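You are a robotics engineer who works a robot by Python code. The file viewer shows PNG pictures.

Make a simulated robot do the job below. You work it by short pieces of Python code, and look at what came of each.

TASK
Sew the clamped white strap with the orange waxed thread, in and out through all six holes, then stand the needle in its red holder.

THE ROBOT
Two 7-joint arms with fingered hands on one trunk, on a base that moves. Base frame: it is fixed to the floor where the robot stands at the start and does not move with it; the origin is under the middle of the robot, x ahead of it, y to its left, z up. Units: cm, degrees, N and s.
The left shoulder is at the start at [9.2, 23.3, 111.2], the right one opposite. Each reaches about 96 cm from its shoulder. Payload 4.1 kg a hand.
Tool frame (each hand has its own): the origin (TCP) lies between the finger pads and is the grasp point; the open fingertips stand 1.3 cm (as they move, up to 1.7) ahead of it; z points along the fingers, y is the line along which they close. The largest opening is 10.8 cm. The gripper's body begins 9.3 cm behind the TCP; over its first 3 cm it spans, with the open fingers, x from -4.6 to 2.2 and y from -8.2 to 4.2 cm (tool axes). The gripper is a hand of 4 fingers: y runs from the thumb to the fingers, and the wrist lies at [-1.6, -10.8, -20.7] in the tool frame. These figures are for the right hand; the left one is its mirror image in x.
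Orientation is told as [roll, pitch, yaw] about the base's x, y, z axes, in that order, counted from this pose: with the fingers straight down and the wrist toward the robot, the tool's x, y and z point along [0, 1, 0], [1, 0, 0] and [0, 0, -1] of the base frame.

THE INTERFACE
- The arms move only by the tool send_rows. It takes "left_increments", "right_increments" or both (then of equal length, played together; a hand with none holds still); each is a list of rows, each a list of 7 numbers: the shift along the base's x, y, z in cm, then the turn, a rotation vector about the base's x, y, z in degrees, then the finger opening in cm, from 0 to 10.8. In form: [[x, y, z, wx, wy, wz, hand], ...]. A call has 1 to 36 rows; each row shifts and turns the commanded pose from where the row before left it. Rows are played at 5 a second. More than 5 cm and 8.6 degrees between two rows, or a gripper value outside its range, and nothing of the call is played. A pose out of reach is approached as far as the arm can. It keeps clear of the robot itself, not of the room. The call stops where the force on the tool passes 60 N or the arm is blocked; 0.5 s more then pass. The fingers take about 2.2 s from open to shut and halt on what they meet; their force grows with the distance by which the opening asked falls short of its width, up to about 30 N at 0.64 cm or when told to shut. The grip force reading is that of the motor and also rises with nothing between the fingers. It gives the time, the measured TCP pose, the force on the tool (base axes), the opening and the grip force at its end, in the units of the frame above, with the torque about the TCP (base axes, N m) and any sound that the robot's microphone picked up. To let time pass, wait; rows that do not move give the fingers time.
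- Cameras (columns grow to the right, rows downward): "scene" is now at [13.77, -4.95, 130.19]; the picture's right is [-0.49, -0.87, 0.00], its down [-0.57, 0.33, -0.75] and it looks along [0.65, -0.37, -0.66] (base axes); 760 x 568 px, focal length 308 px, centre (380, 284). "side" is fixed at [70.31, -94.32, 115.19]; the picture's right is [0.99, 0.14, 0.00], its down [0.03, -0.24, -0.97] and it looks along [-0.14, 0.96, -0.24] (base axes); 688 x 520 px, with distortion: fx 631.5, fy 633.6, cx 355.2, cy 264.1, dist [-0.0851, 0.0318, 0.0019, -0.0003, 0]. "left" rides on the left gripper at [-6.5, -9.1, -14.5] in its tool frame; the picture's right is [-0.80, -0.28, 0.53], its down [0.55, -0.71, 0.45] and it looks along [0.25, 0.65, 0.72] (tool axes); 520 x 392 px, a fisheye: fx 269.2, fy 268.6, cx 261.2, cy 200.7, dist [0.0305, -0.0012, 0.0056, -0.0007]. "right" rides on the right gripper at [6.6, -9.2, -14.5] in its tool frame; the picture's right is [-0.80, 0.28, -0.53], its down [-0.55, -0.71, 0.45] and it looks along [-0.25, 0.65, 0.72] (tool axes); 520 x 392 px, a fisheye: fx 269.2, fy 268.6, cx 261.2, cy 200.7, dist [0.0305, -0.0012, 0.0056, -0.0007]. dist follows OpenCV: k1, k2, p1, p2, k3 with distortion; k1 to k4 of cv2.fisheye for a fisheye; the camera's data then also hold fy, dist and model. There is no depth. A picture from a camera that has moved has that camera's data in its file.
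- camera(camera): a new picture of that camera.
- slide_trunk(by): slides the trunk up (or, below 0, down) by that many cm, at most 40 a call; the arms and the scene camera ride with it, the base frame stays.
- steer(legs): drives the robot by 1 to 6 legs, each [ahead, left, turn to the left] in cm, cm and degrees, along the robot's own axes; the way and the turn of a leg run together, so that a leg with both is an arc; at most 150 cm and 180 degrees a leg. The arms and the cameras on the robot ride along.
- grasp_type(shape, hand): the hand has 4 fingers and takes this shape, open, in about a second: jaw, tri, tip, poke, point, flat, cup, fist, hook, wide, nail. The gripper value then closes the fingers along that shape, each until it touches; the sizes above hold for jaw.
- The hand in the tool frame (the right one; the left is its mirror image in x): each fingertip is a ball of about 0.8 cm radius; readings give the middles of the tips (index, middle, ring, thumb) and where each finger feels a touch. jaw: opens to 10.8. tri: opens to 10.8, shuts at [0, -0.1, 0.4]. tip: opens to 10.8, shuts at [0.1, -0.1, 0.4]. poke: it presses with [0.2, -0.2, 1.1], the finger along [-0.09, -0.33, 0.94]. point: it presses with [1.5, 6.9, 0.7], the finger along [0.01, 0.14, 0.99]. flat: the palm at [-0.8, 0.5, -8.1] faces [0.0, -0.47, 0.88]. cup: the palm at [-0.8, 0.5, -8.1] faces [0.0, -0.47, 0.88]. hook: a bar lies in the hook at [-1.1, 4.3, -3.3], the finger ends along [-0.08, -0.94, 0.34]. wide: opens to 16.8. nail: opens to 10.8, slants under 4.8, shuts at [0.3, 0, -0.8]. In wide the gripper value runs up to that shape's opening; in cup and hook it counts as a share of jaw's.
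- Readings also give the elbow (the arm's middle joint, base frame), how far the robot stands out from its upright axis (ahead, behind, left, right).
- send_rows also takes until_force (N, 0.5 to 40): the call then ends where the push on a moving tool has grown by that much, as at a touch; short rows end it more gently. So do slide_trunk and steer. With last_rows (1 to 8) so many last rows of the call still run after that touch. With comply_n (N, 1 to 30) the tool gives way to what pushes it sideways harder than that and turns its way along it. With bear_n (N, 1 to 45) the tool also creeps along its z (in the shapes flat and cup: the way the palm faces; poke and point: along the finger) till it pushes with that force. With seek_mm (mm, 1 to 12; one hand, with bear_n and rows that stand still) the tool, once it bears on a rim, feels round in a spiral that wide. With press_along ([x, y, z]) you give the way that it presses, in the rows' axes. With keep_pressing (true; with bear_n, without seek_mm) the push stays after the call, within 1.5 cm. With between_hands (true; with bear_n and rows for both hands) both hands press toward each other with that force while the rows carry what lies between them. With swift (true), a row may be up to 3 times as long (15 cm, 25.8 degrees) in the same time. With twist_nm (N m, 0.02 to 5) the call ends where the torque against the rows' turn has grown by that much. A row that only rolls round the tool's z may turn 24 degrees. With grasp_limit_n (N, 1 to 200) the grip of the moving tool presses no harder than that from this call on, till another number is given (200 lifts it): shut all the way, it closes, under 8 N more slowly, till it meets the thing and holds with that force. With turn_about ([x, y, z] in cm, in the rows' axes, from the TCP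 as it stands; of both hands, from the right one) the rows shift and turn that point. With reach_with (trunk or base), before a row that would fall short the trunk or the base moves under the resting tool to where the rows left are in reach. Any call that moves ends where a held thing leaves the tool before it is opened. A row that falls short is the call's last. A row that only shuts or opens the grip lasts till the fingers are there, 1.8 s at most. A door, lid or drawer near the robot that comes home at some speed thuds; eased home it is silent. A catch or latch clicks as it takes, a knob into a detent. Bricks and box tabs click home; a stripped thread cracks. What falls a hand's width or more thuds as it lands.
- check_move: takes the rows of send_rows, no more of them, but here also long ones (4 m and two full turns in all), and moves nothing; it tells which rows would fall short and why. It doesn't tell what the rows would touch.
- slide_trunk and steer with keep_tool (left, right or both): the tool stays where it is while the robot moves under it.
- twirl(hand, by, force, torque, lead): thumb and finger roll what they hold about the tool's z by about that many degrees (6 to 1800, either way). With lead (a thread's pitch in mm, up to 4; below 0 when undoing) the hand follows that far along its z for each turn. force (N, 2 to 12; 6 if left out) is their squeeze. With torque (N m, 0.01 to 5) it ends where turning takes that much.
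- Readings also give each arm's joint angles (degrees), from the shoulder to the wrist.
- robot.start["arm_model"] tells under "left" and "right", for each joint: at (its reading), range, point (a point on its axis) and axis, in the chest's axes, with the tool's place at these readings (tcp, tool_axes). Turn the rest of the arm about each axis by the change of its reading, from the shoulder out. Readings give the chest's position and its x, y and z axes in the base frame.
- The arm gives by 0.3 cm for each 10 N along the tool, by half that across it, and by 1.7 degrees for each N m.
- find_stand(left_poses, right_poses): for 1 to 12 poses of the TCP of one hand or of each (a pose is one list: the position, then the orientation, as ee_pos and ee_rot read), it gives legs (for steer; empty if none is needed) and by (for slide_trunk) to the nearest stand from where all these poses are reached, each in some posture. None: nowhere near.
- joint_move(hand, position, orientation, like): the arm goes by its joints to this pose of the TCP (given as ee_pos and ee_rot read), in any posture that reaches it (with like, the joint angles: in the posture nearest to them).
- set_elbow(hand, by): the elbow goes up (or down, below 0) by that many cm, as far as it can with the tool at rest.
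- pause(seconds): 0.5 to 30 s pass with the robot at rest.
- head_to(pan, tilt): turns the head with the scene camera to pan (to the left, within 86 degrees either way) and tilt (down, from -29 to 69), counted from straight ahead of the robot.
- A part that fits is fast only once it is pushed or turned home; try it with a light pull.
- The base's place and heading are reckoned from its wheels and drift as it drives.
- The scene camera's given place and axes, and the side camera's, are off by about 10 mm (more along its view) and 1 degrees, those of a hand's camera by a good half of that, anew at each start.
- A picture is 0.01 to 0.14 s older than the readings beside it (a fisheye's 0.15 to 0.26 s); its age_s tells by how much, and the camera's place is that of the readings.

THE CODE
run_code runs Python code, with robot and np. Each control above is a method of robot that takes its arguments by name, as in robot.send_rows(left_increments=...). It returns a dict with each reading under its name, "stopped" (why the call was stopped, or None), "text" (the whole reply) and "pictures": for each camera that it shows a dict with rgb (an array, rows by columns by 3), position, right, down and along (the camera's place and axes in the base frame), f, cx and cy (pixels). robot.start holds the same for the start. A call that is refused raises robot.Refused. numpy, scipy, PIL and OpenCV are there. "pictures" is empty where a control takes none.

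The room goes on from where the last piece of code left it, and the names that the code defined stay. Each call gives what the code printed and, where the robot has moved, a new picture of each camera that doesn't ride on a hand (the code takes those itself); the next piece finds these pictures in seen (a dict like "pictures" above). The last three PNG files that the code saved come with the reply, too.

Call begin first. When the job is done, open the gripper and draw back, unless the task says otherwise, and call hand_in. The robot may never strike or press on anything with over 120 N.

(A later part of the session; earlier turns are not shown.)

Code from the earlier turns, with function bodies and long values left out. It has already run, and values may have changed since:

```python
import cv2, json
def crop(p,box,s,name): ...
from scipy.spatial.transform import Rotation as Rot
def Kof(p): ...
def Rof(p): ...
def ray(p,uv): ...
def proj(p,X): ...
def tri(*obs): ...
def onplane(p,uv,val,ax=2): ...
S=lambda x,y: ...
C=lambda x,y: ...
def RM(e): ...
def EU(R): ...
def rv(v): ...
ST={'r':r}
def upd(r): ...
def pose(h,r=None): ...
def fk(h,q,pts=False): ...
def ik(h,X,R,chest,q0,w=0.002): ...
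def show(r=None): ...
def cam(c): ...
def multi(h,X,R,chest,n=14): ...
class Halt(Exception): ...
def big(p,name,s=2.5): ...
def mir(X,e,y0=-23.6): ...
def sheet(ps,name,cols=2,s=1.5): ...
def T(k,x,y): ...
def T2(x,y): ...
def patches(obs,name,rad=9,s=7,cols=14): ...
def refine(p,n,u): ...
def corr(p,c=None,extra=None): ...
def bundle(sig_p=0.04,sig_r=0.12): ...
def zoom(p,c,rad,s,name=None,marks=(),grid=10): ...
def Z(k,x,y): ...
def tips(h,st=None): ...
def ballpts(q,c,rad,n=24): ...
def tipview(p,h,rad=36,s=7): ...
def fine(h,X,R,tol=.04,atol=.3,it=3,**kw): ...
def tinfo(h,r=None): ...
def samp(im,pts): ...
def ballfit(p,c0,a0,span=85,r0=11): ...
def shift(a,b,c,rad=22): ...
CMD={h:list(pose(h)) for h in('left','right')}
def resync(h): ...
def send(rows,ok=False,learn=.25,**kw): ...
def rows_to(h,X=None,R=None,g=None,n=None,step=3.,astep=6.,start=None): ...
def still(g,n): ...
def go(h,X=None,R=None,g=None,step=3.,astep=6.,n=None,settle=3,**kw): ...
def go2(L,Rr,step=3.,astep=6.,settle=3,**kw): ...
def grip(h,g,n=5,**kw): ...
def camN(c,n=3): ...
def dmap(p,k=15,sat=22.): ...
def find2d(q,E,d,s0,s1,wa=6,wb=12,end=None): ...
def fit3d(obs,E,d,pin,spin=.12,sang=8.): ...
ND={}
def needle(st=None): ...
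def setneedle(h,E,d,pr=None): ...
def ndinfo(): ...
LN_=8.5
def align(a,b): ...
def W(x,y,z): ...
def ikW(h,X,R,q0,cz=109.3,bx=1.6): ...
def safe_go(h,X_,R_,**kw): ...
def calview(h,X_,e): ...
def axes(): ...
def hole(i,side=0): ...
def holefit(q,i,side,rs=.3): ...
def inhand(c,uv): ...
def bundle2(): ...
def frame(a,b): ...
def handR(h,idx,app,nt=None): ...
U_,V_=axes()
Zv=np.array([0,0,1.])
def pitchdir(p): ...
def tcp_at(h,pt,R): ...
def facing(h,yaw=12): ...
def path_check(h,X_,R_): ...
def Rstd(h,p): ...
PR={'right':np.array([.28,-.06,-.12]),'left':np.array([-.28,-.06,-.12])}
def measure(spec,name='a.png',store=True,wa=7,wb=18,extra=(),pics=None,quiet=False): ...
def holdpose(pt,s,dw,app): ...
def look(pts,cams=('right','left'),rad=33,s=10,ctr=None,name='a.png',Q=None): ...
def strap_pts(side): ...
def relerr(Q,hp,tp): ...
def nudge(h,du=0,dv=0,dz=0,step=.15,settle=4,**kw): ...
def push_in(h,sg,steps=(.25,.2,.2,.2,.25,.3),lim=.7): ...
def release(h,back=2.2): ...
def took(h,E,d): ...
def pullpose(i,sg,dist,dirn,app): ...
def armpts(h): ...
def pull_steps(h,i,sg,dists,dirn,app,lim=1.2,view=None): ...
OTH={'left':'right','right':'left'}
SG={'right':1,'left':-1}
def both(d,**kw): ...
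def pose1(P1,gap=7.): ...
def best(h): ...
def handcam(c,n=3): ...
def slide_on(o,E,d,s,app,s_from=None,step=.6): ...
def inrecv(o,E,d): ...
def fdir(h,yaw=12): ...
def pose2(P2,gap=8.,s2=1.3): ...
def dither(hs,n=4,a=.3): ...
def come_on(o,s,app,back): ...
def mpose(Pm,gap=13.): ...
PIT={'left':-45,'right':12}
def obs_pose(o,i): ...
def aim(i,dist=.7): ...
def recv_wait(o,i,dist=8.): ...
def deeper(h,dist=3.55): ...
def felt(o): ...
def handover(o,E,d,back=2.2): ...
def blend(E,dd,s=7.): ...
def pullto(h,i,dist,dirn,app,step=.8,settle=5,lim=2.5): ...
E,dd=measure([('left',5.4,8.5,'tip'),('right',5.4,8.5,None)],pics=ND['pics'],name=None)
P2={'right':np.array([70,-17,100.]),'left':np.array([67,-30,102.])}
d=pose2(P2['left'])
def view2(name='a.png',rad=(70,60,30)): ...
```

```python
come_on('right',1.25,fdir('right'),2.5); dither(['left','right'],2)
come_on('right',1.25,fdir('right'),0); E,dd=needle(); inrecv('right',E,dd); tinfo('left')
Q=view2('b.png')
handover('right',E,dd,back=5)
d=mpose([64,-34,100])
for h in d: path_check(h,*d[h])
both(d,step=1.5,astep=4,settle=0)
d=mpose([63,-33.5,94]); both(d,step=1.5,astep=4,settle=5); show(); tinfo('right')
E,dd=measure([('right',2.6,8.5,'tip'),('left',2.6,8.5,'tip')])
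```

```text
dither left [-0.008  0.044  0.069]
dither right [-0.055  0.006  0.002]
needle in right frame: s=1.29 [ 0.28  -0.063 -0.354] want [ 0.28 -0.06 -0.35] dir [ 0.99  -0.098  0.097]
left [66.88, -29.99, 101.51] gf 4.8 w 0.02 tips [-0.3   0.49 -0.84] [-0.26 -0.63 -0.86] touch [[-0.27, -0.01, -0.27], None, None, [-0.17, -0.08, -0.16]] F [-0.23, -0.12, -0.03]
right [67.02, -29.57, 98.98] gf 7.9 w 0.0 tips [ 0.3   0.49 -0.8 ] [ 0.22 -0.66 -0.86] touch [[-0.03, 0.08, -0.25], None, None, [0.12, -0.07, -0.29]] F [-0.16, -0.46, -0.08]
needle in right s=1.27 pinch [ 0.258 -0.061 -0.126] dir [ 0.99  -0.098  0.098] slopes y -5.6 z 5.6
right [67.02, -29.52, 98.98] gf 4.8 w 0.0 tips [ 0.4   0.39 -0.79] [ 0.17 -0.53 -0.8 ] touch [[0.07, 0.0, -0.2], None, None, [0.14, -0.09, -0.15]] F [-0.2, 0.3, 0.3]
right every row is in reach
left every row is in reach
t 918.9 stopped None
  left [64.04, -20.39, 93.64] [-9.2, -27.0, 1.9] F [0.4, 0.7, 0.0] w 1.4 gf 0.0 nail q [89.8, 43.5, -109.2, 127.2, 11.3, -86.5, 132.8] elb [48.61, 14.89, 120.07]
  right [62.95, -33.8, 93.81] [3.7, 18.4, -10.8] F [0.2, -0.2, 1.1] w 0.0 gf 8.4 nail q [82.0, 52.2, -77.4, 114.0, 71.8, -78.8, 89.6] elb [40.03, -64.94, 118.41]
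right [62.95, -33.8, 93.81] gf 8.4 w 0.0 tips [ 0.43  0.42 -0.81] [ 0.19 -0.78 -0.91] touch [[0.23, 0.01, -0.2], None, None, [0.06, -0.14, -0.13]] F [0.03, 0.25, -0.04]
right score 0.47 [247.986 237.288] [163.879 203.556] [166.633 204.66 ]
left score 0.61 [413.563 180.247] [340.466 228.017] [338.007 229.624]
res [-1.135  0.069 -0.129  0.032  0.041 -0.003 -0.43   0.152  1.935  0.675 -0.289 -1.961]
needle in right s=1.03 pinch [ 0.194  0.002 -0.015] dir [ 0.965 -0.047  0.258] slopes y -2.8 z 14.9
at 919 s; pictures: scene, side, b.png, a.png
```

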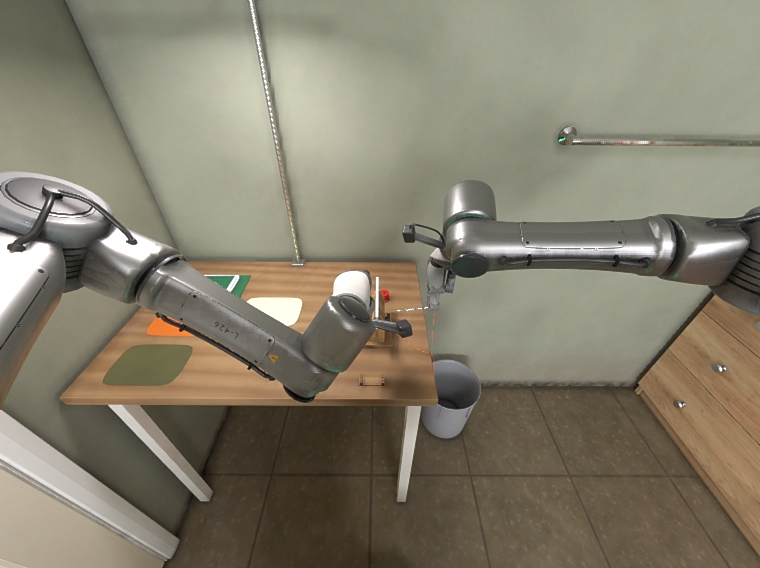

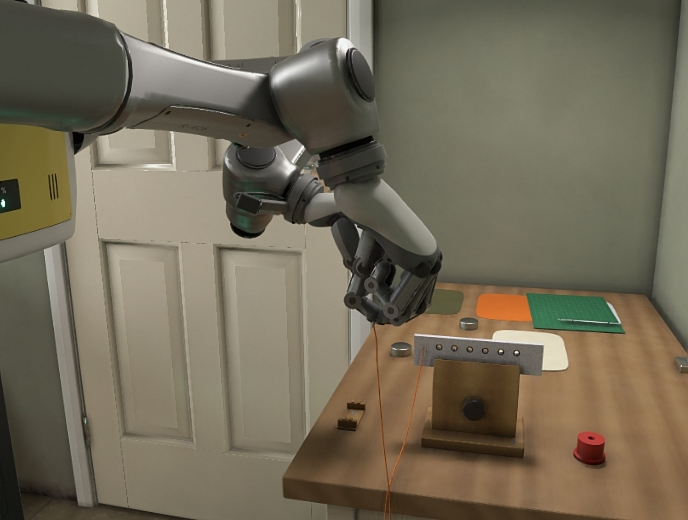

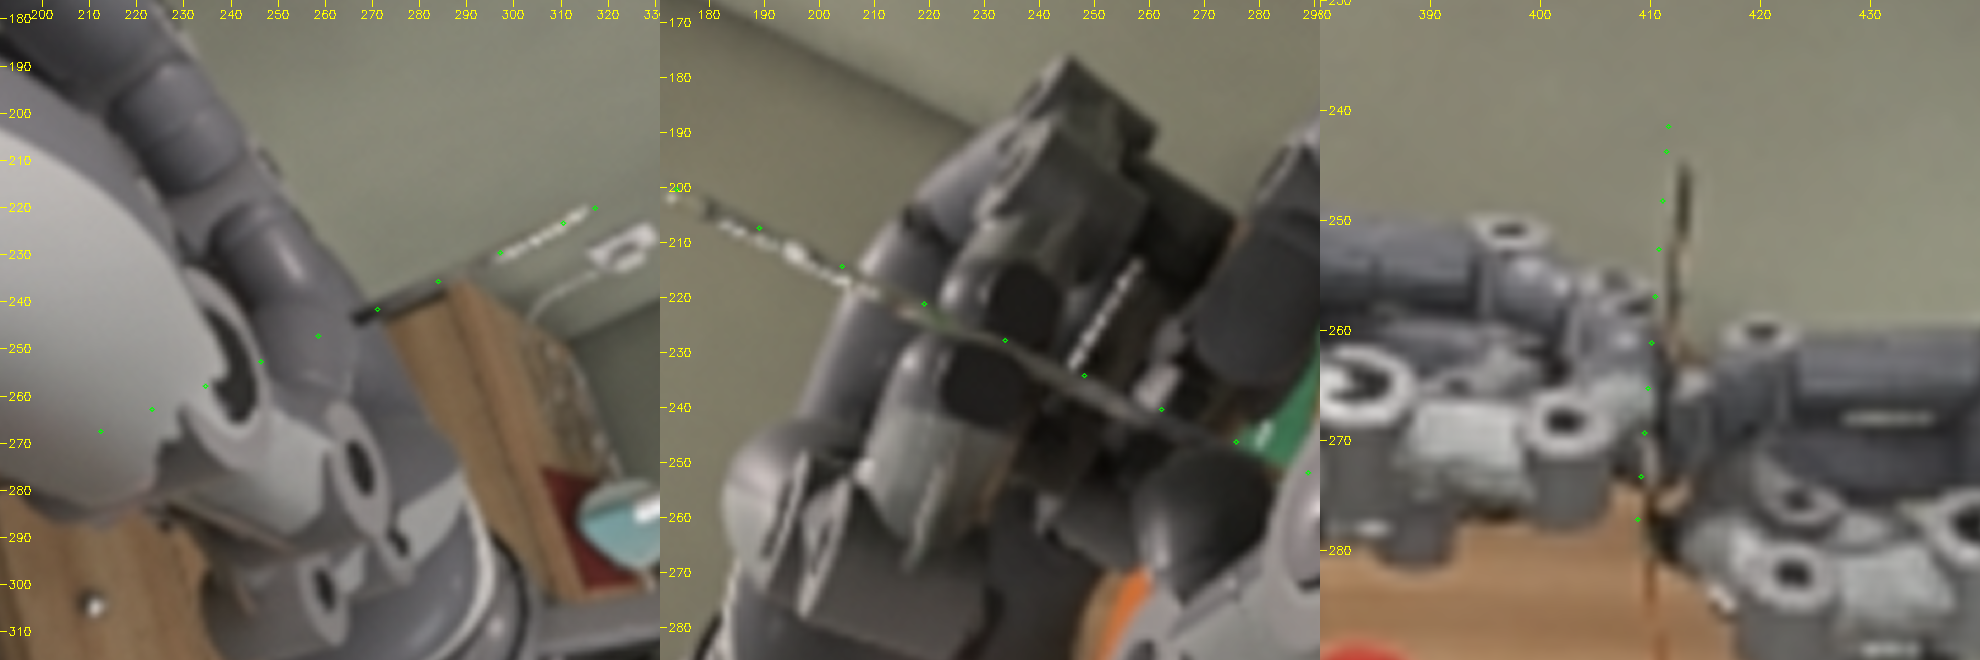

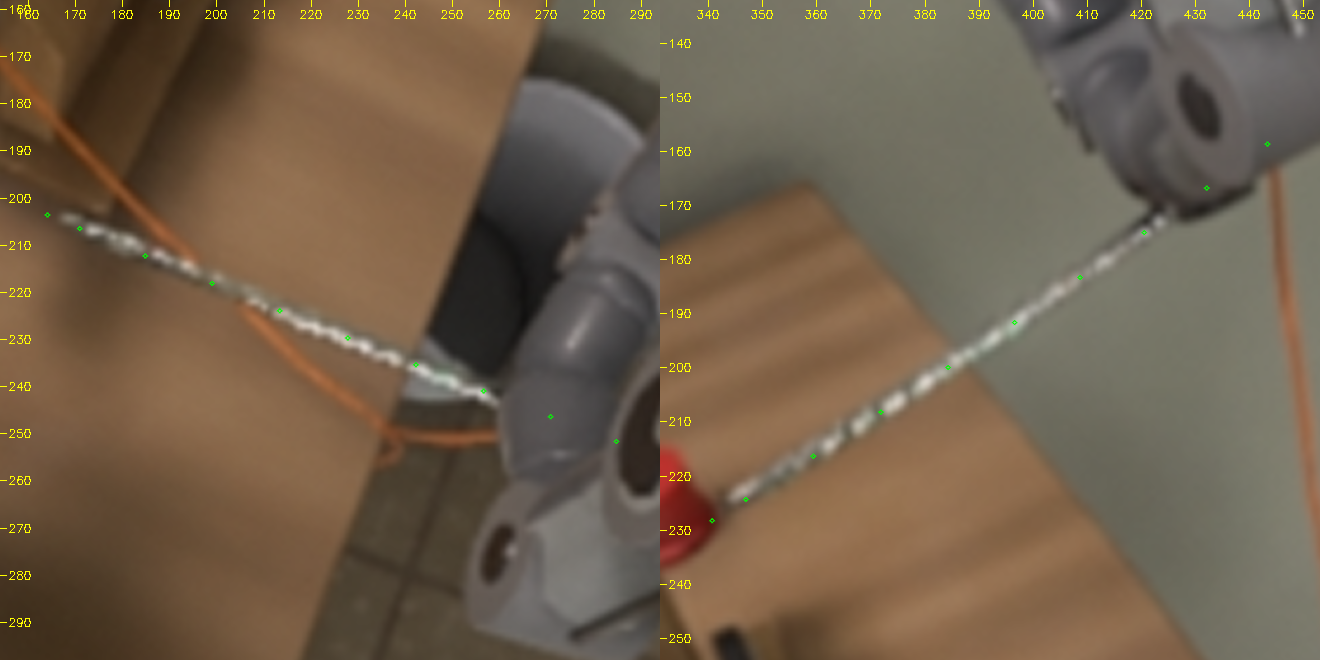

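```python
def manual(spec,store=True):
    """spec: [(cam, A, B, end pixel or None, s of that end)] on the last pictures"""
    h=ND['h']; p,R=best(h); E=p+R@ND['E']; d=R@ND['d']; Q=ND['pics']
    obs=[(Q[c],np.array(A,float),np.array(B,float),None if e is None else np.array(e,float),se) for c,A,B,e,se in spec]
    for it in range(2): E,d,res,cov=fit3d(obs,E,d,p+R@PR[h])
    print('res',res)
    if store: setneedle(h,E,d,(p,R)); ndinfo()
    return E,d
manual([('right',(257,241.2),(166,203.8),(165.5,203.6),8.5),('left',(425,171.7),(343,225.2),(342,225.8),8.5)])
def to_aim(i):
    h=ND['h']; o=OTH[h]
    X,R=obs_pose(o,i); path_check(o,X+[0,0,3],R); go(o,X+[0,0,3],R,step=1.5,astep=4,settle=0); go(o,X,R,step=1,settle=2)
    X,R=aim(i,3); path_check(h,X,R); go(h,X,R,step=1.2,astep=4,settle=2,until_force=5)
    X,R=aim(i,.7); go(h,X,R,step=.6,settle=5,until_force=3); tinfo(h)
    E,dd=needle(); sd=-SG[h]; Q=look([hole(i,sd),E+LN_*dd,E+7.5*dd],rad=28,s=12)
    print({c:proj(q,[hole(i,sd),E+LN_*dd]).round(1).tolist() for c,q in Q.items()}); return Q
i=0; Q=to_aim(i); show()
```

```text
res [-0.841  0.094  0.13  -0.    -0.001  0.004 -0.193  0.011 -0.257  0.414 -0.001  0.261]
needle in right s=1.18 pinch [ 0.2   -0.039 -0.036] dir [ 0.968 -0.044  0.248] slopes y -2.6 z 14.4
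left every row is in reach
right every row is in reach
right [68.61, -31.53, 87.37] gf 7.7 w 0.0 tips [ 0.43  0.42 -0.81] [ 0.19 -0.78 -0.91] touch [[0.21, 0.02, -0.21], None, None, [0.18, -0.09, -0.1]] F [0.05, -0.13, -0.18]
{'right': [[156.2, 199.7], [165.9, 203.7]], 'left': [[302.5, 267.2], [310.8, 263.5]]}
t 928.0 stopped None
  left [67.63, -21.32, 90.66] [-11.2, -43.9, 3.2] F [-0.4, 0.7, 0.2] w 1.4 gf 0.2 nail q [81.9, 36.4, -115.3, 114.1, -10.4, -93.1, 137.9] elb [49.29, 12.28, 114.49]
  right [68.61, -31.53, 87.37] [13.9, 12.4, -7.3] F [0.7, 0.6, 0.5] w 0.0 gf 7.7 nail q [72.4, 47.4, -78.5, 105.0, 57.1, -63.5, 89.1] elb [40.51, -64.4, 112.99]
at 928 s; pictures: scene, side, a.png
```

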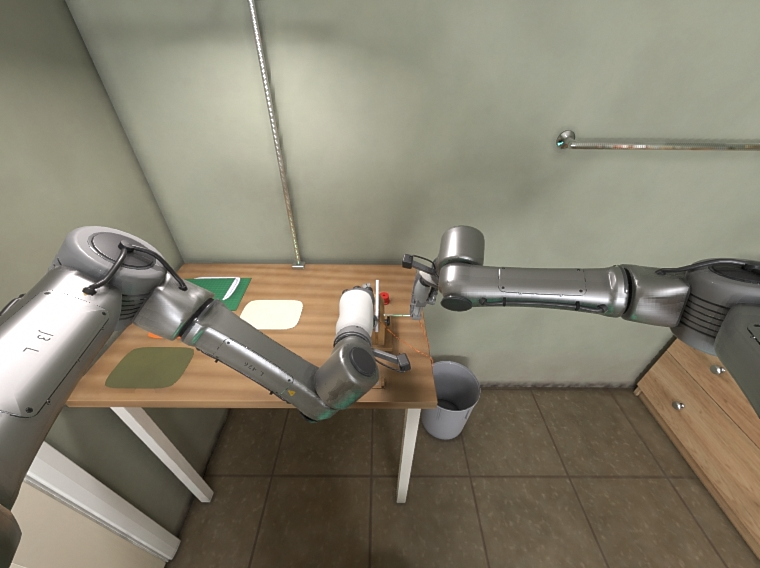

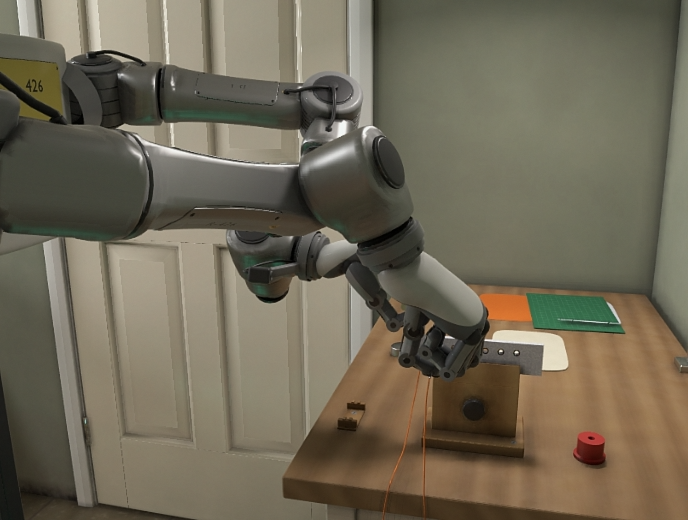

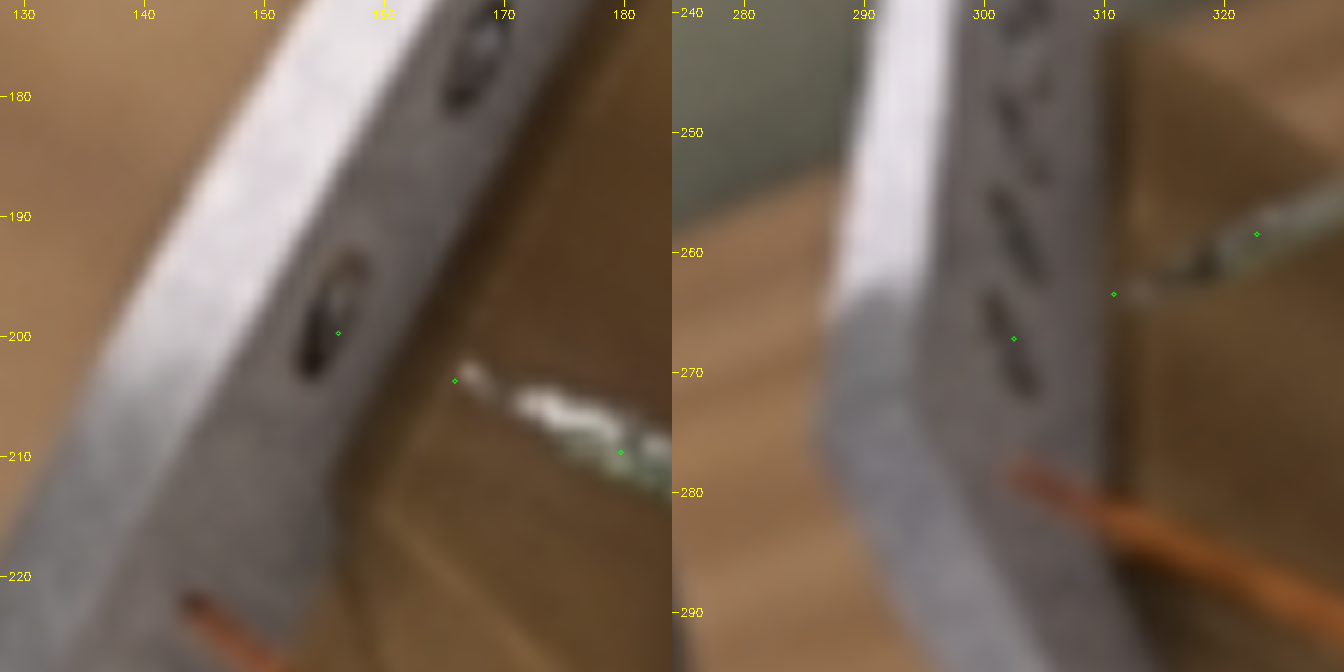

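```python
def close_in(i,hp,tp,to=.25):
    global Q
    h=ND['h']; sd=-SG[h]; e=relerr(Q,hp,tp); nudge(h,-e[0],-(e[1]-sd*to),-e[2],settle=5)
    Q=look([hole(i,sd)],rad=22,s=15); return e
close_in(i,{'right':(155.5,198.2),'left':(302.1,267.6)},{'right':(166.1,203.2),'left':(311.6,263.9)})
```

```text
hole [ 69.34  -23.21   87.348] [0.023 0.023] tip [ 69.25  -24.009  87.341] [0.027 0.027] tip-hole UVZ [-0.023 -0.803 -0.007]
at 930 s; pictures: scene, side, a.png
```

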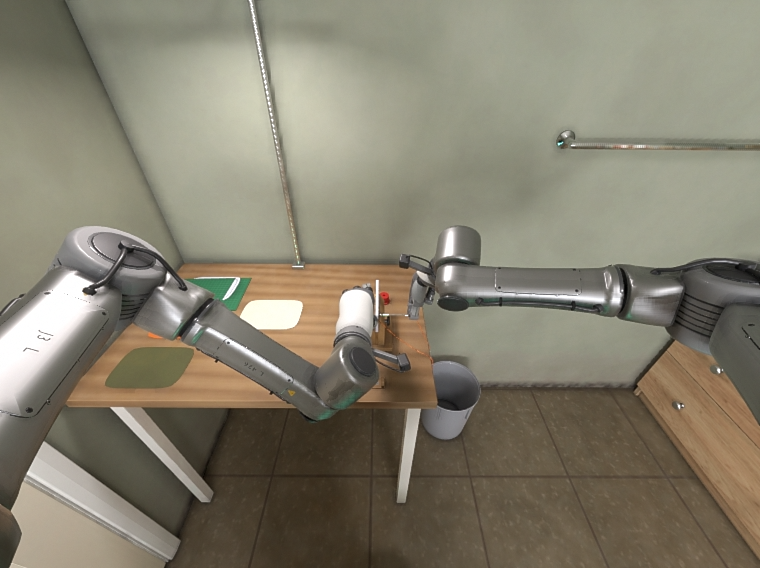

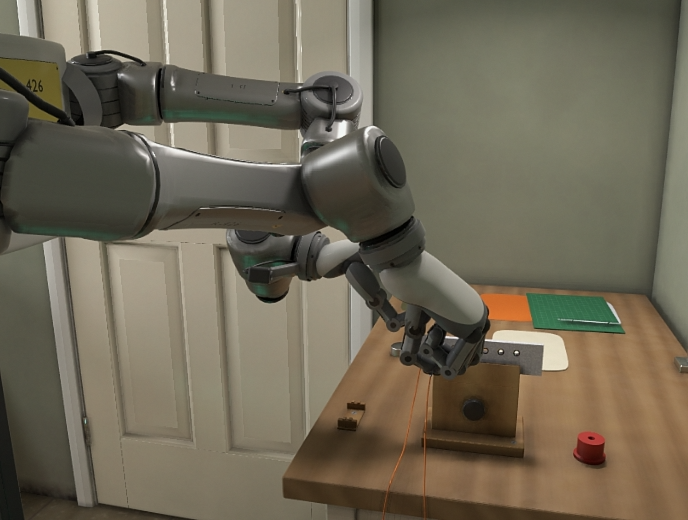

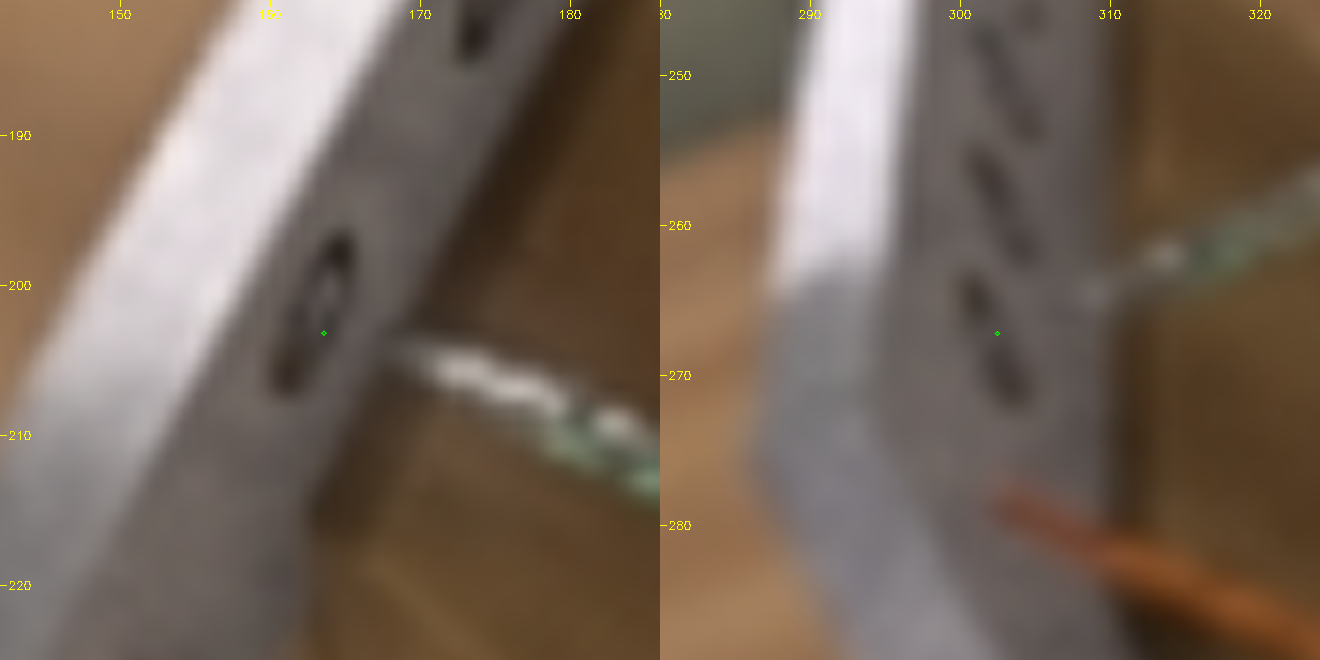

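```python
def through(i):
    h=ND['h']; o=OTH[h]; sg=SG[h]
    recv_wait(o,i)
    if not push_in(h,sg,lim=.95): raise Halt()
    E0,d0=needle(); out=sg*(E0+LN_*d0-hole(i,sg))@V_; deeper(h,4.05-out); tinfo(h)
    E0,d0=needle(); E,dd=measure([(o,5.4,8.5,'tip'),(h,5.6,8.5,None)],store=False,wa=4,wb=5,name='b.png')
    off=(E+7*dd)-(E0+7*d0); print('meas-pred',off,'angle %.1f'%np.degrees(np.arccos(dd@d0)))
    return E,dd,np.linalg.norm(off-d0*(off@d0))<.2 and abs(off@d0)<.4
def take_out(i,E,dd):
    h=ND['h']; o=OTH[h]
    E,dd=blend(E,dd); slide_on(o,E,dd,7.0,pitchdir(PIT[o]),s_from=10); inrecv(o,E,dd)
    handover(o,E,dd)
    p,R=CMD[o]; go(o,p-.2*R[:,2],None,settle=0)
    go(o,CMD[o][0]+6.5*dd,None,step=.4,settle=4,until_force=2.5); tinfo(o)
    E,dd=needle(); return look([E,E+4*dd,hole(i,-SG[o])],rad=80,s=5)
E,dd,ok=through(i)
if ok: Q=take_out(i,E,dd)
```

```text
in 0.25 F UVZ [ 0.128  0.151 -0.23 ]
in 0.45 F UVZ [ 0.502 -0.008  0.04 ]
in 0.65 F UVZ [ 0.329  0.389 -0.08 ]
in 0.85 F UVZ [ 0.207  0.168 -0.36 ]
in 1.10 F UVZ [0.211 0.118 0.01 ]
in 1.40 F UVZ [ 0.279  0.505 -0.19 ]
right [69.08, -25.99, 87.37] gf 7.8 w 0.0 tips [ 0.43  0.42 -0.81] [ 0.23 -0.72 -0.87] touch [[0.23, 0.02, -0.18], None, None, [0.19, -0.08, -0.14]] F [-0.1, -0.21, 0.04]
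left score 0.30 [351.611 202.23 ] [308.764 222.7  ] [308.872 222.648]
right score 0.55 [207.105 221.549] [166.097 204.473] None
res [-0.094  0.009  0.147 -0.017  0.007  0.013  0.039 -0.023  0.002  0.115 -0.068]
meas-pred [-0.047 -0.047  0.036] angle 0.6
needle in left frame: s=6.99 [-0.28  -0.058 -0.346] want [-0.28 -0.06 -0.35] dir [ 0.991  0.095 -0.097]
left [69.81, -19.86, 87.21] gf 5.1 w 0.01 tips [-0.22  0.46 -0.8 ] [-0.21 -0.68 -0.95] touch [[-0.03, 0.13, -0.33], None, None, [0.05, -0.16, -0.19]] F [-0.06, 0.0, 0.33]
needle in left s=7.01 pinch [-0.258 -0.056 -0.118] dir [ 0.991  0.096 -0.098] slopes y 5.5 z -5.6
left [69.78, -19.87, 87.24] gf 8.2 w 0.01 tips [-0.36  0.42 -0.69] [-0.16 -0.56 -0.92] touch [[-0.26, -0.01, -0.2], None, None, [-0.16, -0.07, -0.14]] F [-0.1, -0.6, 0.5]
left [70.3, -13.23, 87.39] gf 8.2 w 0.01 tips [-0.27  0.36 -0.74] [-0.22 -0.58 -0.87] touch [[-0.17, 0.03, -0.19], None, None, [-0.18, -0.07, -0.12]] F [-0.23, -0.16, -0.4]
at 966 s; pictures: scene, side, b.png, a.png
```

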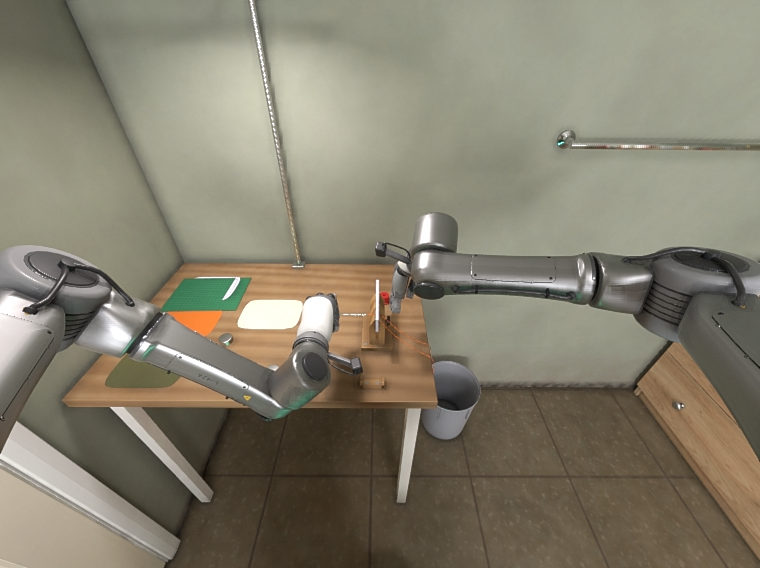

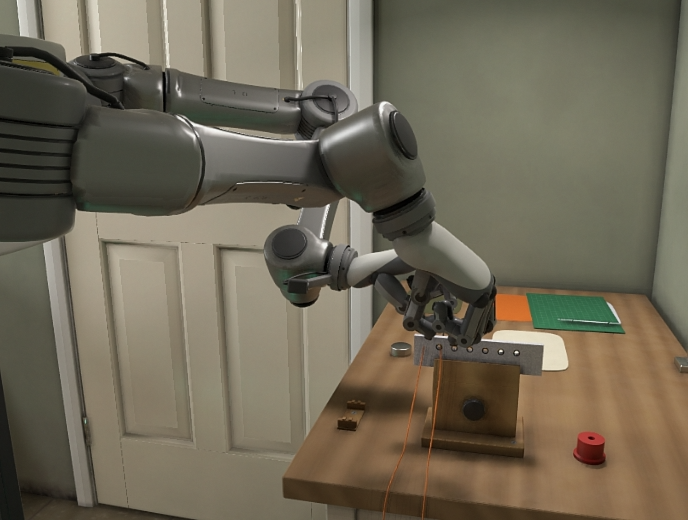

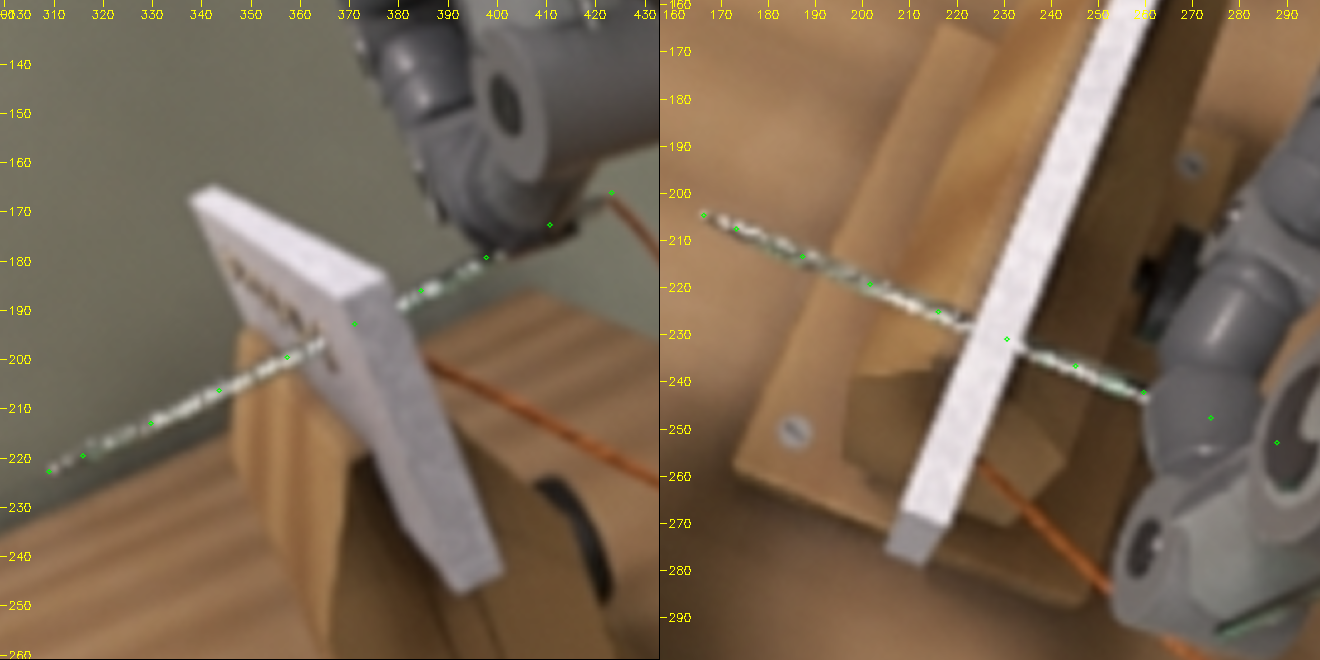

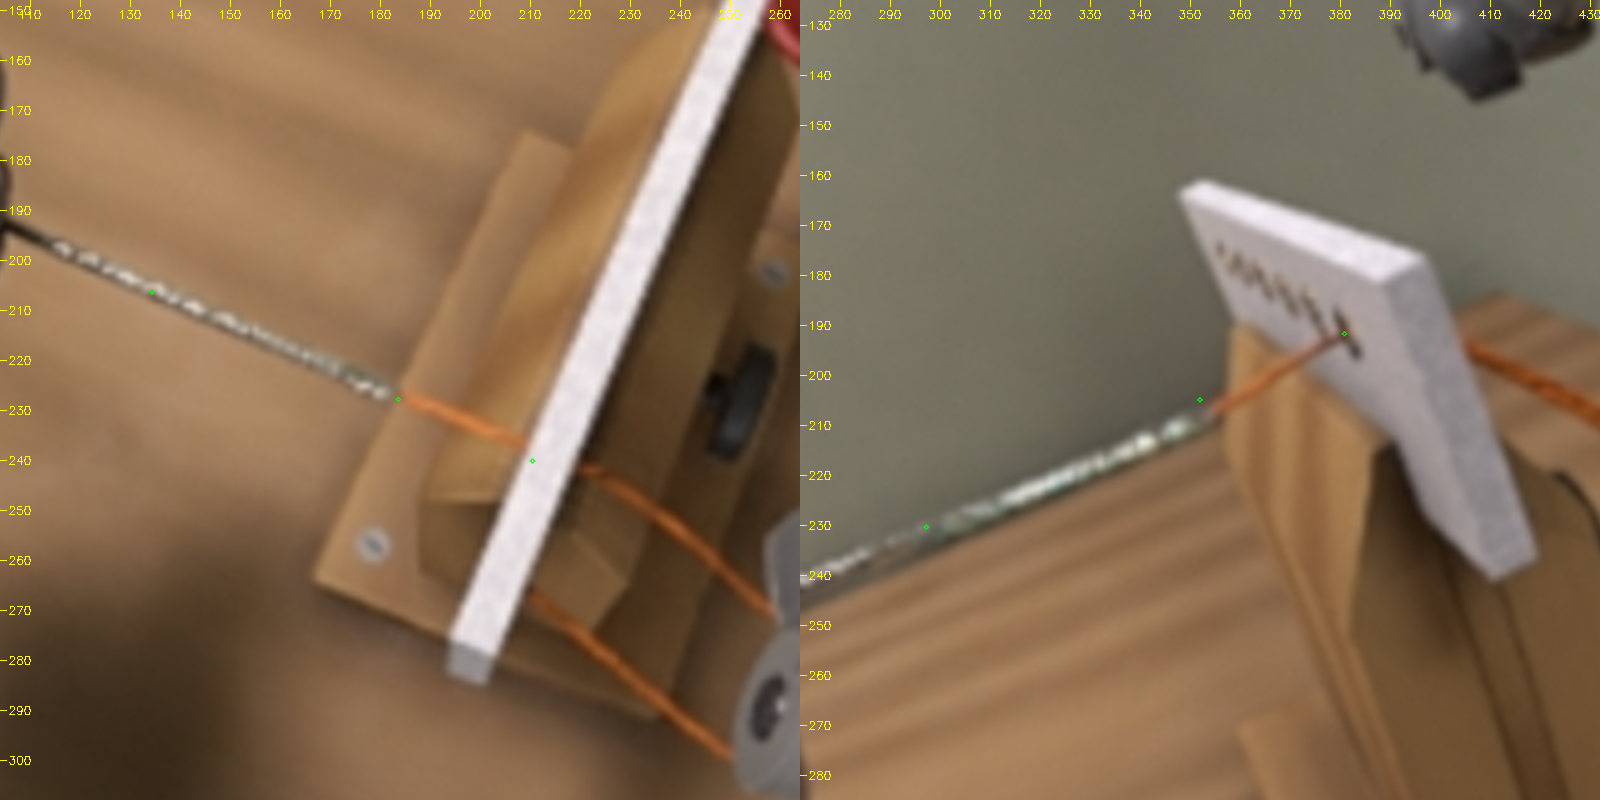

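```python
def watch(o,i=1):
    sg=-SG[o]; R=rv([0,0,-35*sg])@Rstd(o,-40); return tcp_at(o,hole(i)+9*sg*V_+2*U_+2.5*Zv,R),R
go('right',CMD['right'][0]-7*V_+2*Zv,None,step=1.5,settle=0)
path_check('right',*watch('right')); go('right',*watch('right'),step=1.5,astep=4)
def updir(h,el,back=.15):
    v=-SG[h]*V_*np.cos(np.radians(el))+Zv*np.sin(np.radians(el))-back*U_; return v/np.linalg.norm(v)
def ppose(h,i,dist,el,eln,pit,back=.15):
    dn=updir(h,eln,back); app=Rot.from_rotvec(-SG[h]*U_*np.radians(eln)).apply(pitchdir(pit))
    return holdpose(hole(i,-SG[h])+dist*updir(h,el,back),0,dn,app)
for el,eln,pit in((60,50,-45),(60,50,-70),(60,40,-45),(55,45,-60)):
    X,R=ppose('left',0,57,el,eln,pit); print(el,eln,pit,X,EU(R),'wrist',X+R@[1.6,-10.8,-20.7]); path_check('left',X,R)
q=handcam('right'); big(q,'a.png',2)
```

```text
right every row is in reach
60 50 -45 [ 62.647  10.924 141.688] [ 55.854 -36.816 -34.927] wrist [ 39.905   7.006 145.578]
left every row is in reach
60 50 -70 [ 62.665  10.879 141.729] [ 74.424 -45.308 -66.375] wrist [ 39.724  14.643 139.044]
left every row is in reach
60 40 -45 [ 62.72   11.799 140.791] [ 44.325 -41.298 -27.642] wrist [ 40.041   8.641 145.628]
left every row is in reach
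55 45 -60 [ 63.045  15.49  138.643] [ 61.095 -46.458 -49.421] wrist [ 39.651  16.136 138.671]
left every row is in reach
at 971 s; pictures: scene, side, a.png
```

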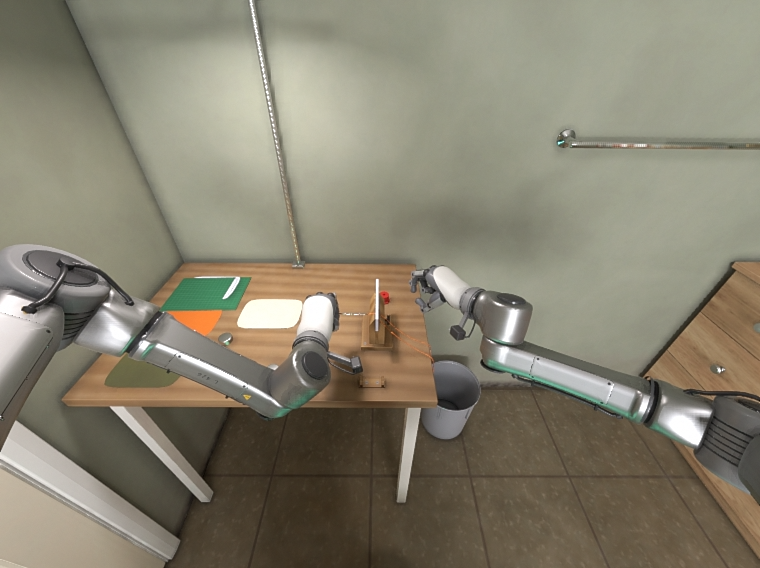

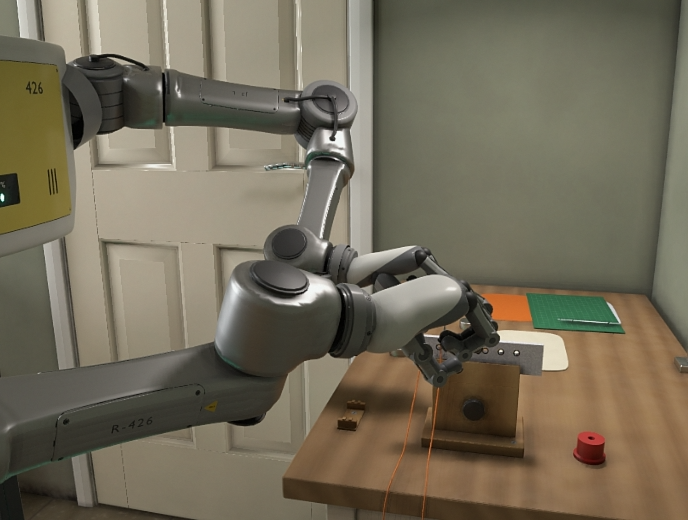

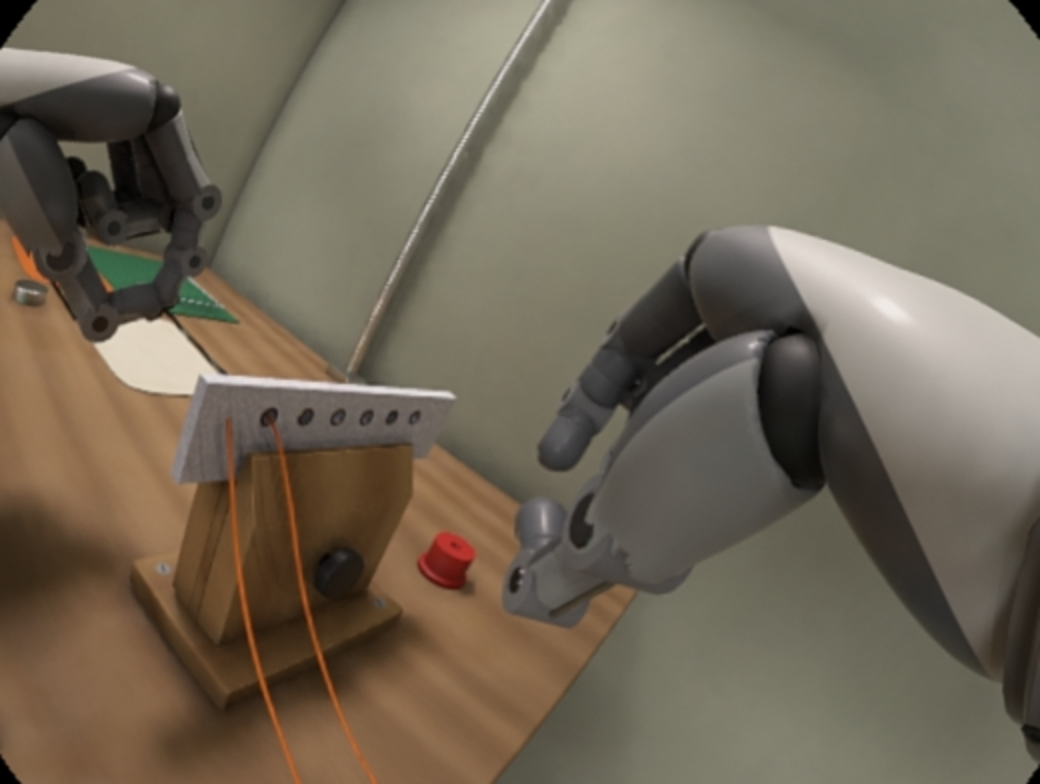

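```python
PP={'left':-55,'right':-20}
def pull(i,dist,el=55,eln=45,step=.8,settle=5,back=.15):
    h=ND['h']; X,R=ppose(h,i,dist,el,eln,PIT[h]+(PP[h]-PIT[h])*eln/45,back*el/55); r=go(h,X,R,step=step,astep=3,settle=settle)
    return -np.array(r[h+'_mean force'])@updir(h,el,back)
def tile(c,pt,rad,s,label,n=3):
    q=handcam(c,n); t=zoom(q,proj(q,pt)[0],rad,s); cv2.putText(t,str(label),(t.shape[1]-130,55),0,1,(0,255,0),2); return t
tl=[]
for dist,el,eln in((10,10,8),(20,35,28),(32,55,45),(42,55,45),(47,55,45),(50,55,45)):
    print(dist,'T %.2f'%pull(0,dist,el,eln)); tl.append(tile('right',hole(0,-1)-3*Zv,80,4,dist))
sheet(tl,'a.png',3,1); show(); tinfo('left')
```

```text
10 T -0.27
20 T 0.23
32 T 0.07
42 T -0.05
47 T 0.08
50 T -0.09
t 992.6 stopped None
  left [63.74, 11.29, 132.94] [56.8, -44.2, -43.1] F [-0.8, 0.2, -1.0] w 0.01 gf 8.1 nail q [125.6, 101.9, -114.2, 137.7, 7.8, -57.6, 67.0] elb [20.09, 38.06, 131.82]
  right [72.62, -32.43, 89.7] [10.6, -39.1, 22.9] F [0.0, -0.6, 0.1] w 1.23 gf 0.0 nail q [42.5, 47.9, -59.1, 100.9, -8.4, -21.4, 81.1] elb [30.41, -68.68, 97.53]
left [63.74, 11.29, 132.94] gf 8.1 w 0.01 tips [-0.27  0.36 -0.74] [-0.22 -0.58 -0.87] touch [[-0.18, 0.03, -0.15], None, None, [-0.19, -0.08, -0.07]] F [0.19, 0.09, 0.07]
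at 993 s; pictures: scene, side, a.png
```

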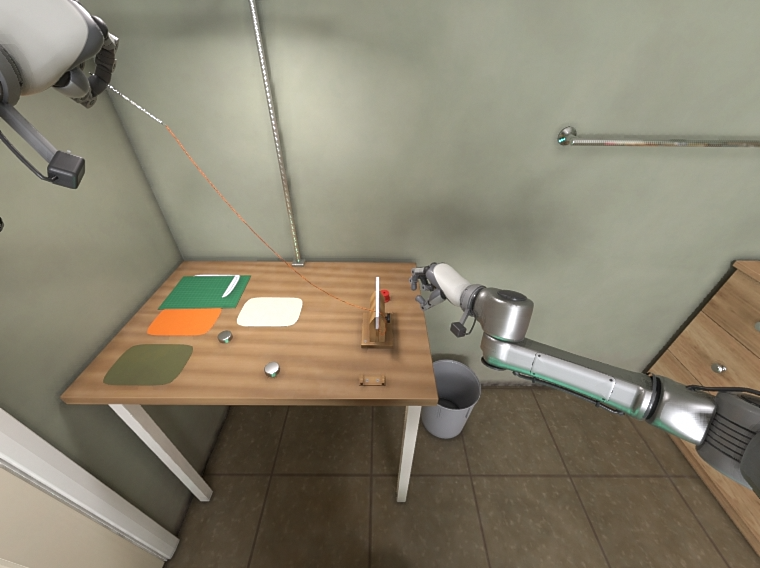

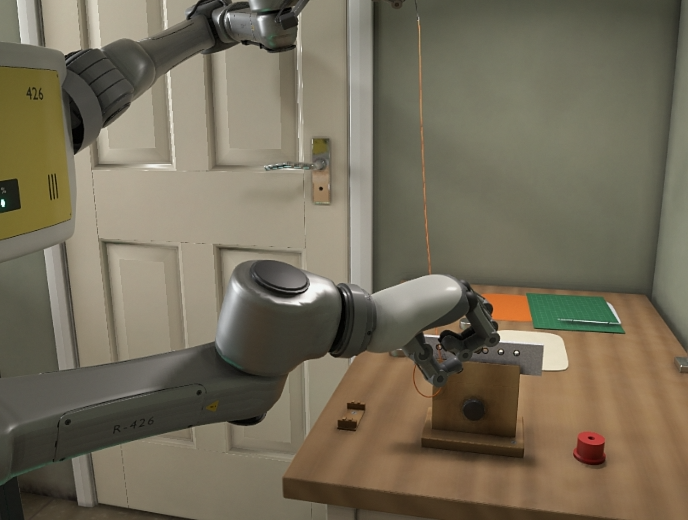

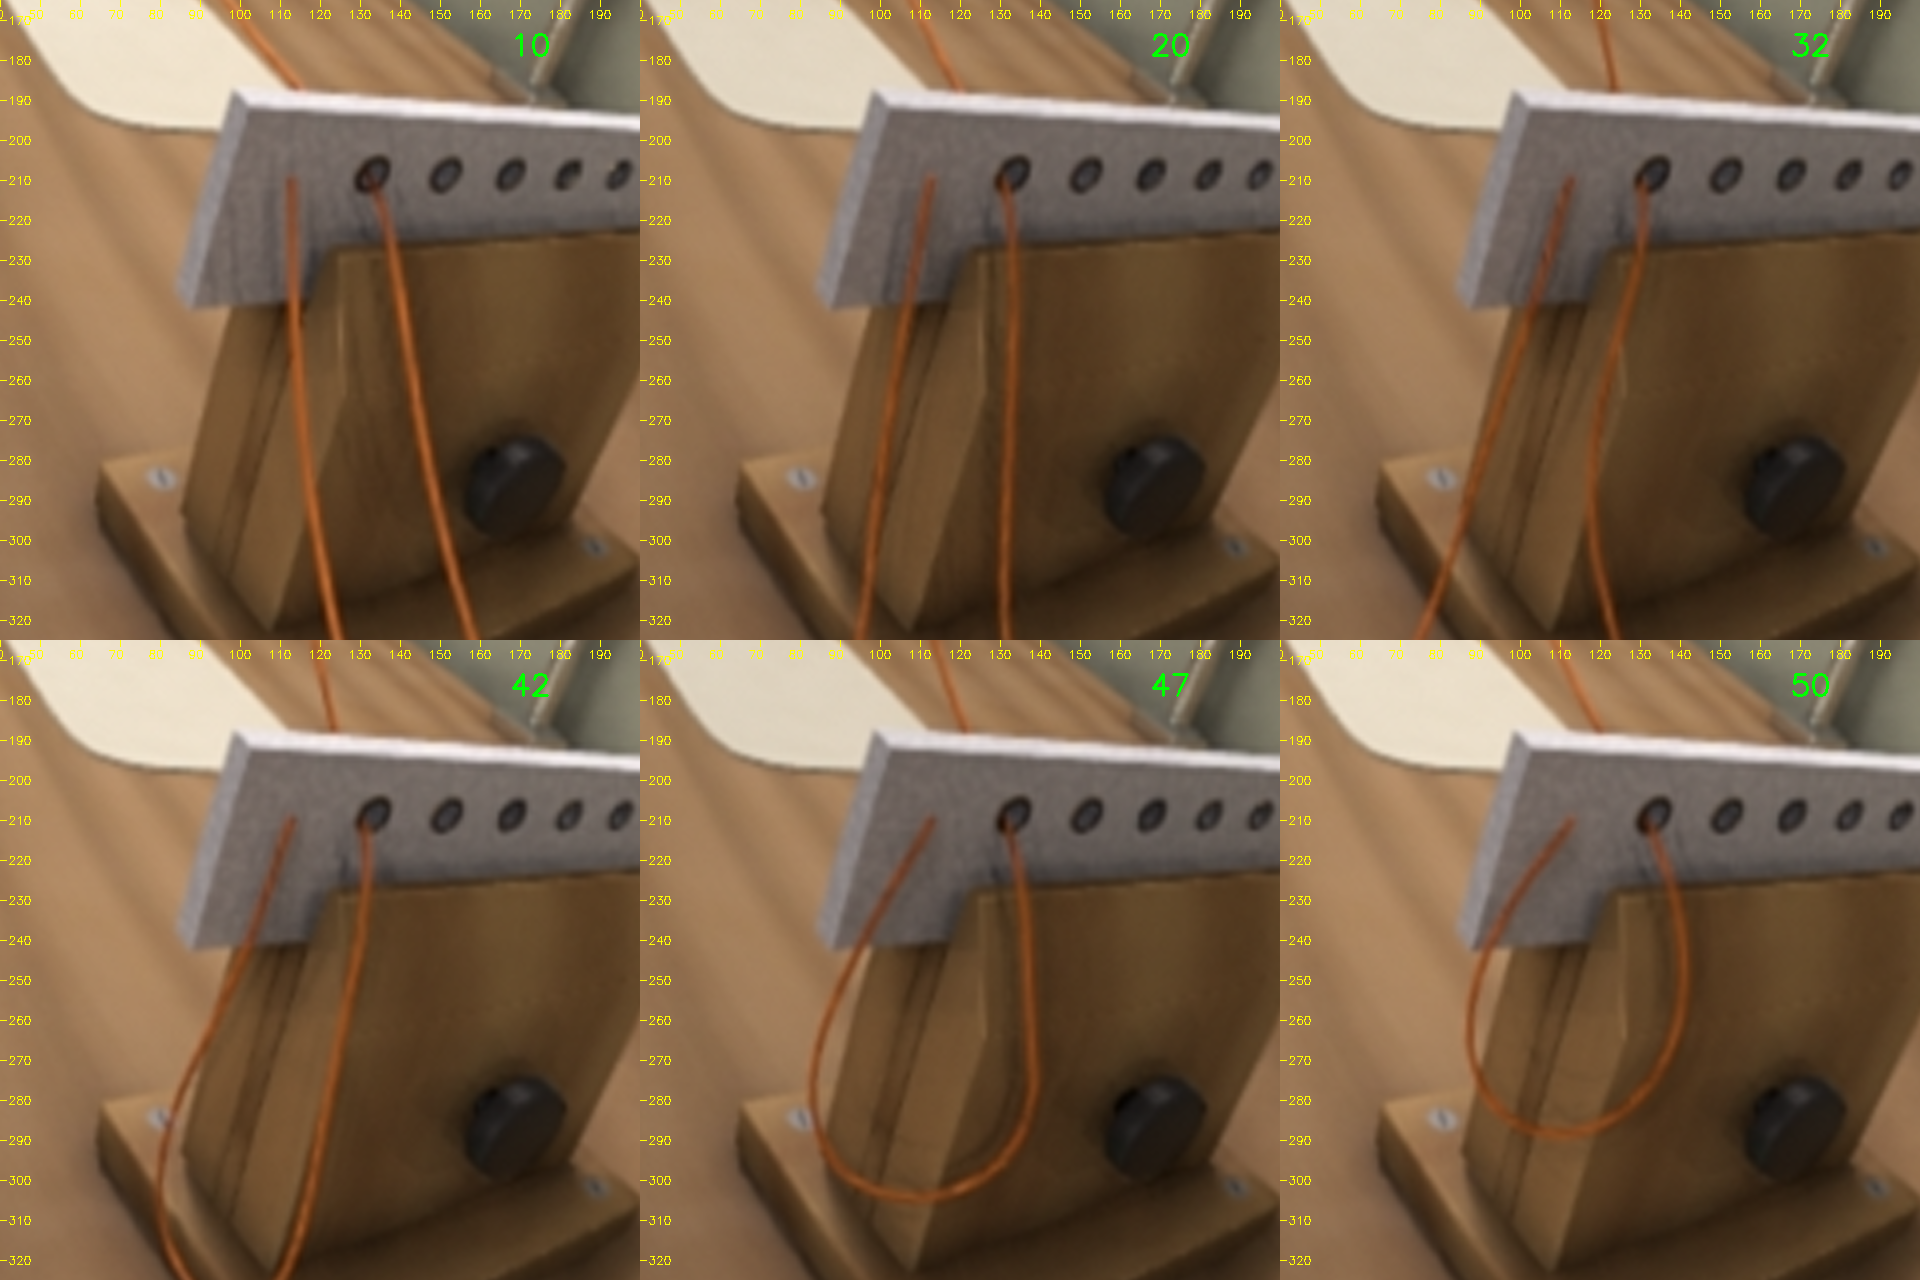

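```python
print(armpts('left'))
tl=[]
for dist,el in((50,60),(51,62),(52,62),(53,62),(54,62),(55,62)):
    T_=pull(0,dist,el,45,step=.4,settle=8); print(dist,'T %.2f'%T_,ST['r']['left_elbow']); tl.append(tile('right',hole(0,-1)-2.2*Zv-.8*U_,53,6,dist))
    if ST['r']['left_elbow'][1]>39: break
sheet(tl,'a.png',3,1); tinfo('left')
```

```text
[[  9.516  -2.824 114.947]
 [ 11.75    3.382 118.219]
 [ 13.407  14.04  122.161]
 [ 20.3    38.25  131.885]
 [ 28.589  30.993 131.463]
 [ 40.047  10.851 134.493]
 [ 45.513  10.765 135.1  ]]
50 T -0.06 [22.33, 36.31, 134.79]
51 T -0.01 [22.39, 35.44, 135.5]
52 T -0.03 [22.02, 35.81, 135.42]
53 T 0.25 [21.79, 35.96, 135.36]
54 T 0.09 [21.15, 36.3, 134.97]
55 T -0.00 [20.91, 36.1, 134.97]
left [61.5, 8.75, 140.27] gf 7.6 w 0.01 tips [-0.27  0.36 -0.74] [-0.22 -0.58 -0.87] touch [[-0.28, 0.0, -0.17], None, None, [-0.13, -0.06, -0.11]] F [0.13, -0.08, 0.06]
at 1009 s; pictures: scene, side, a.png
```

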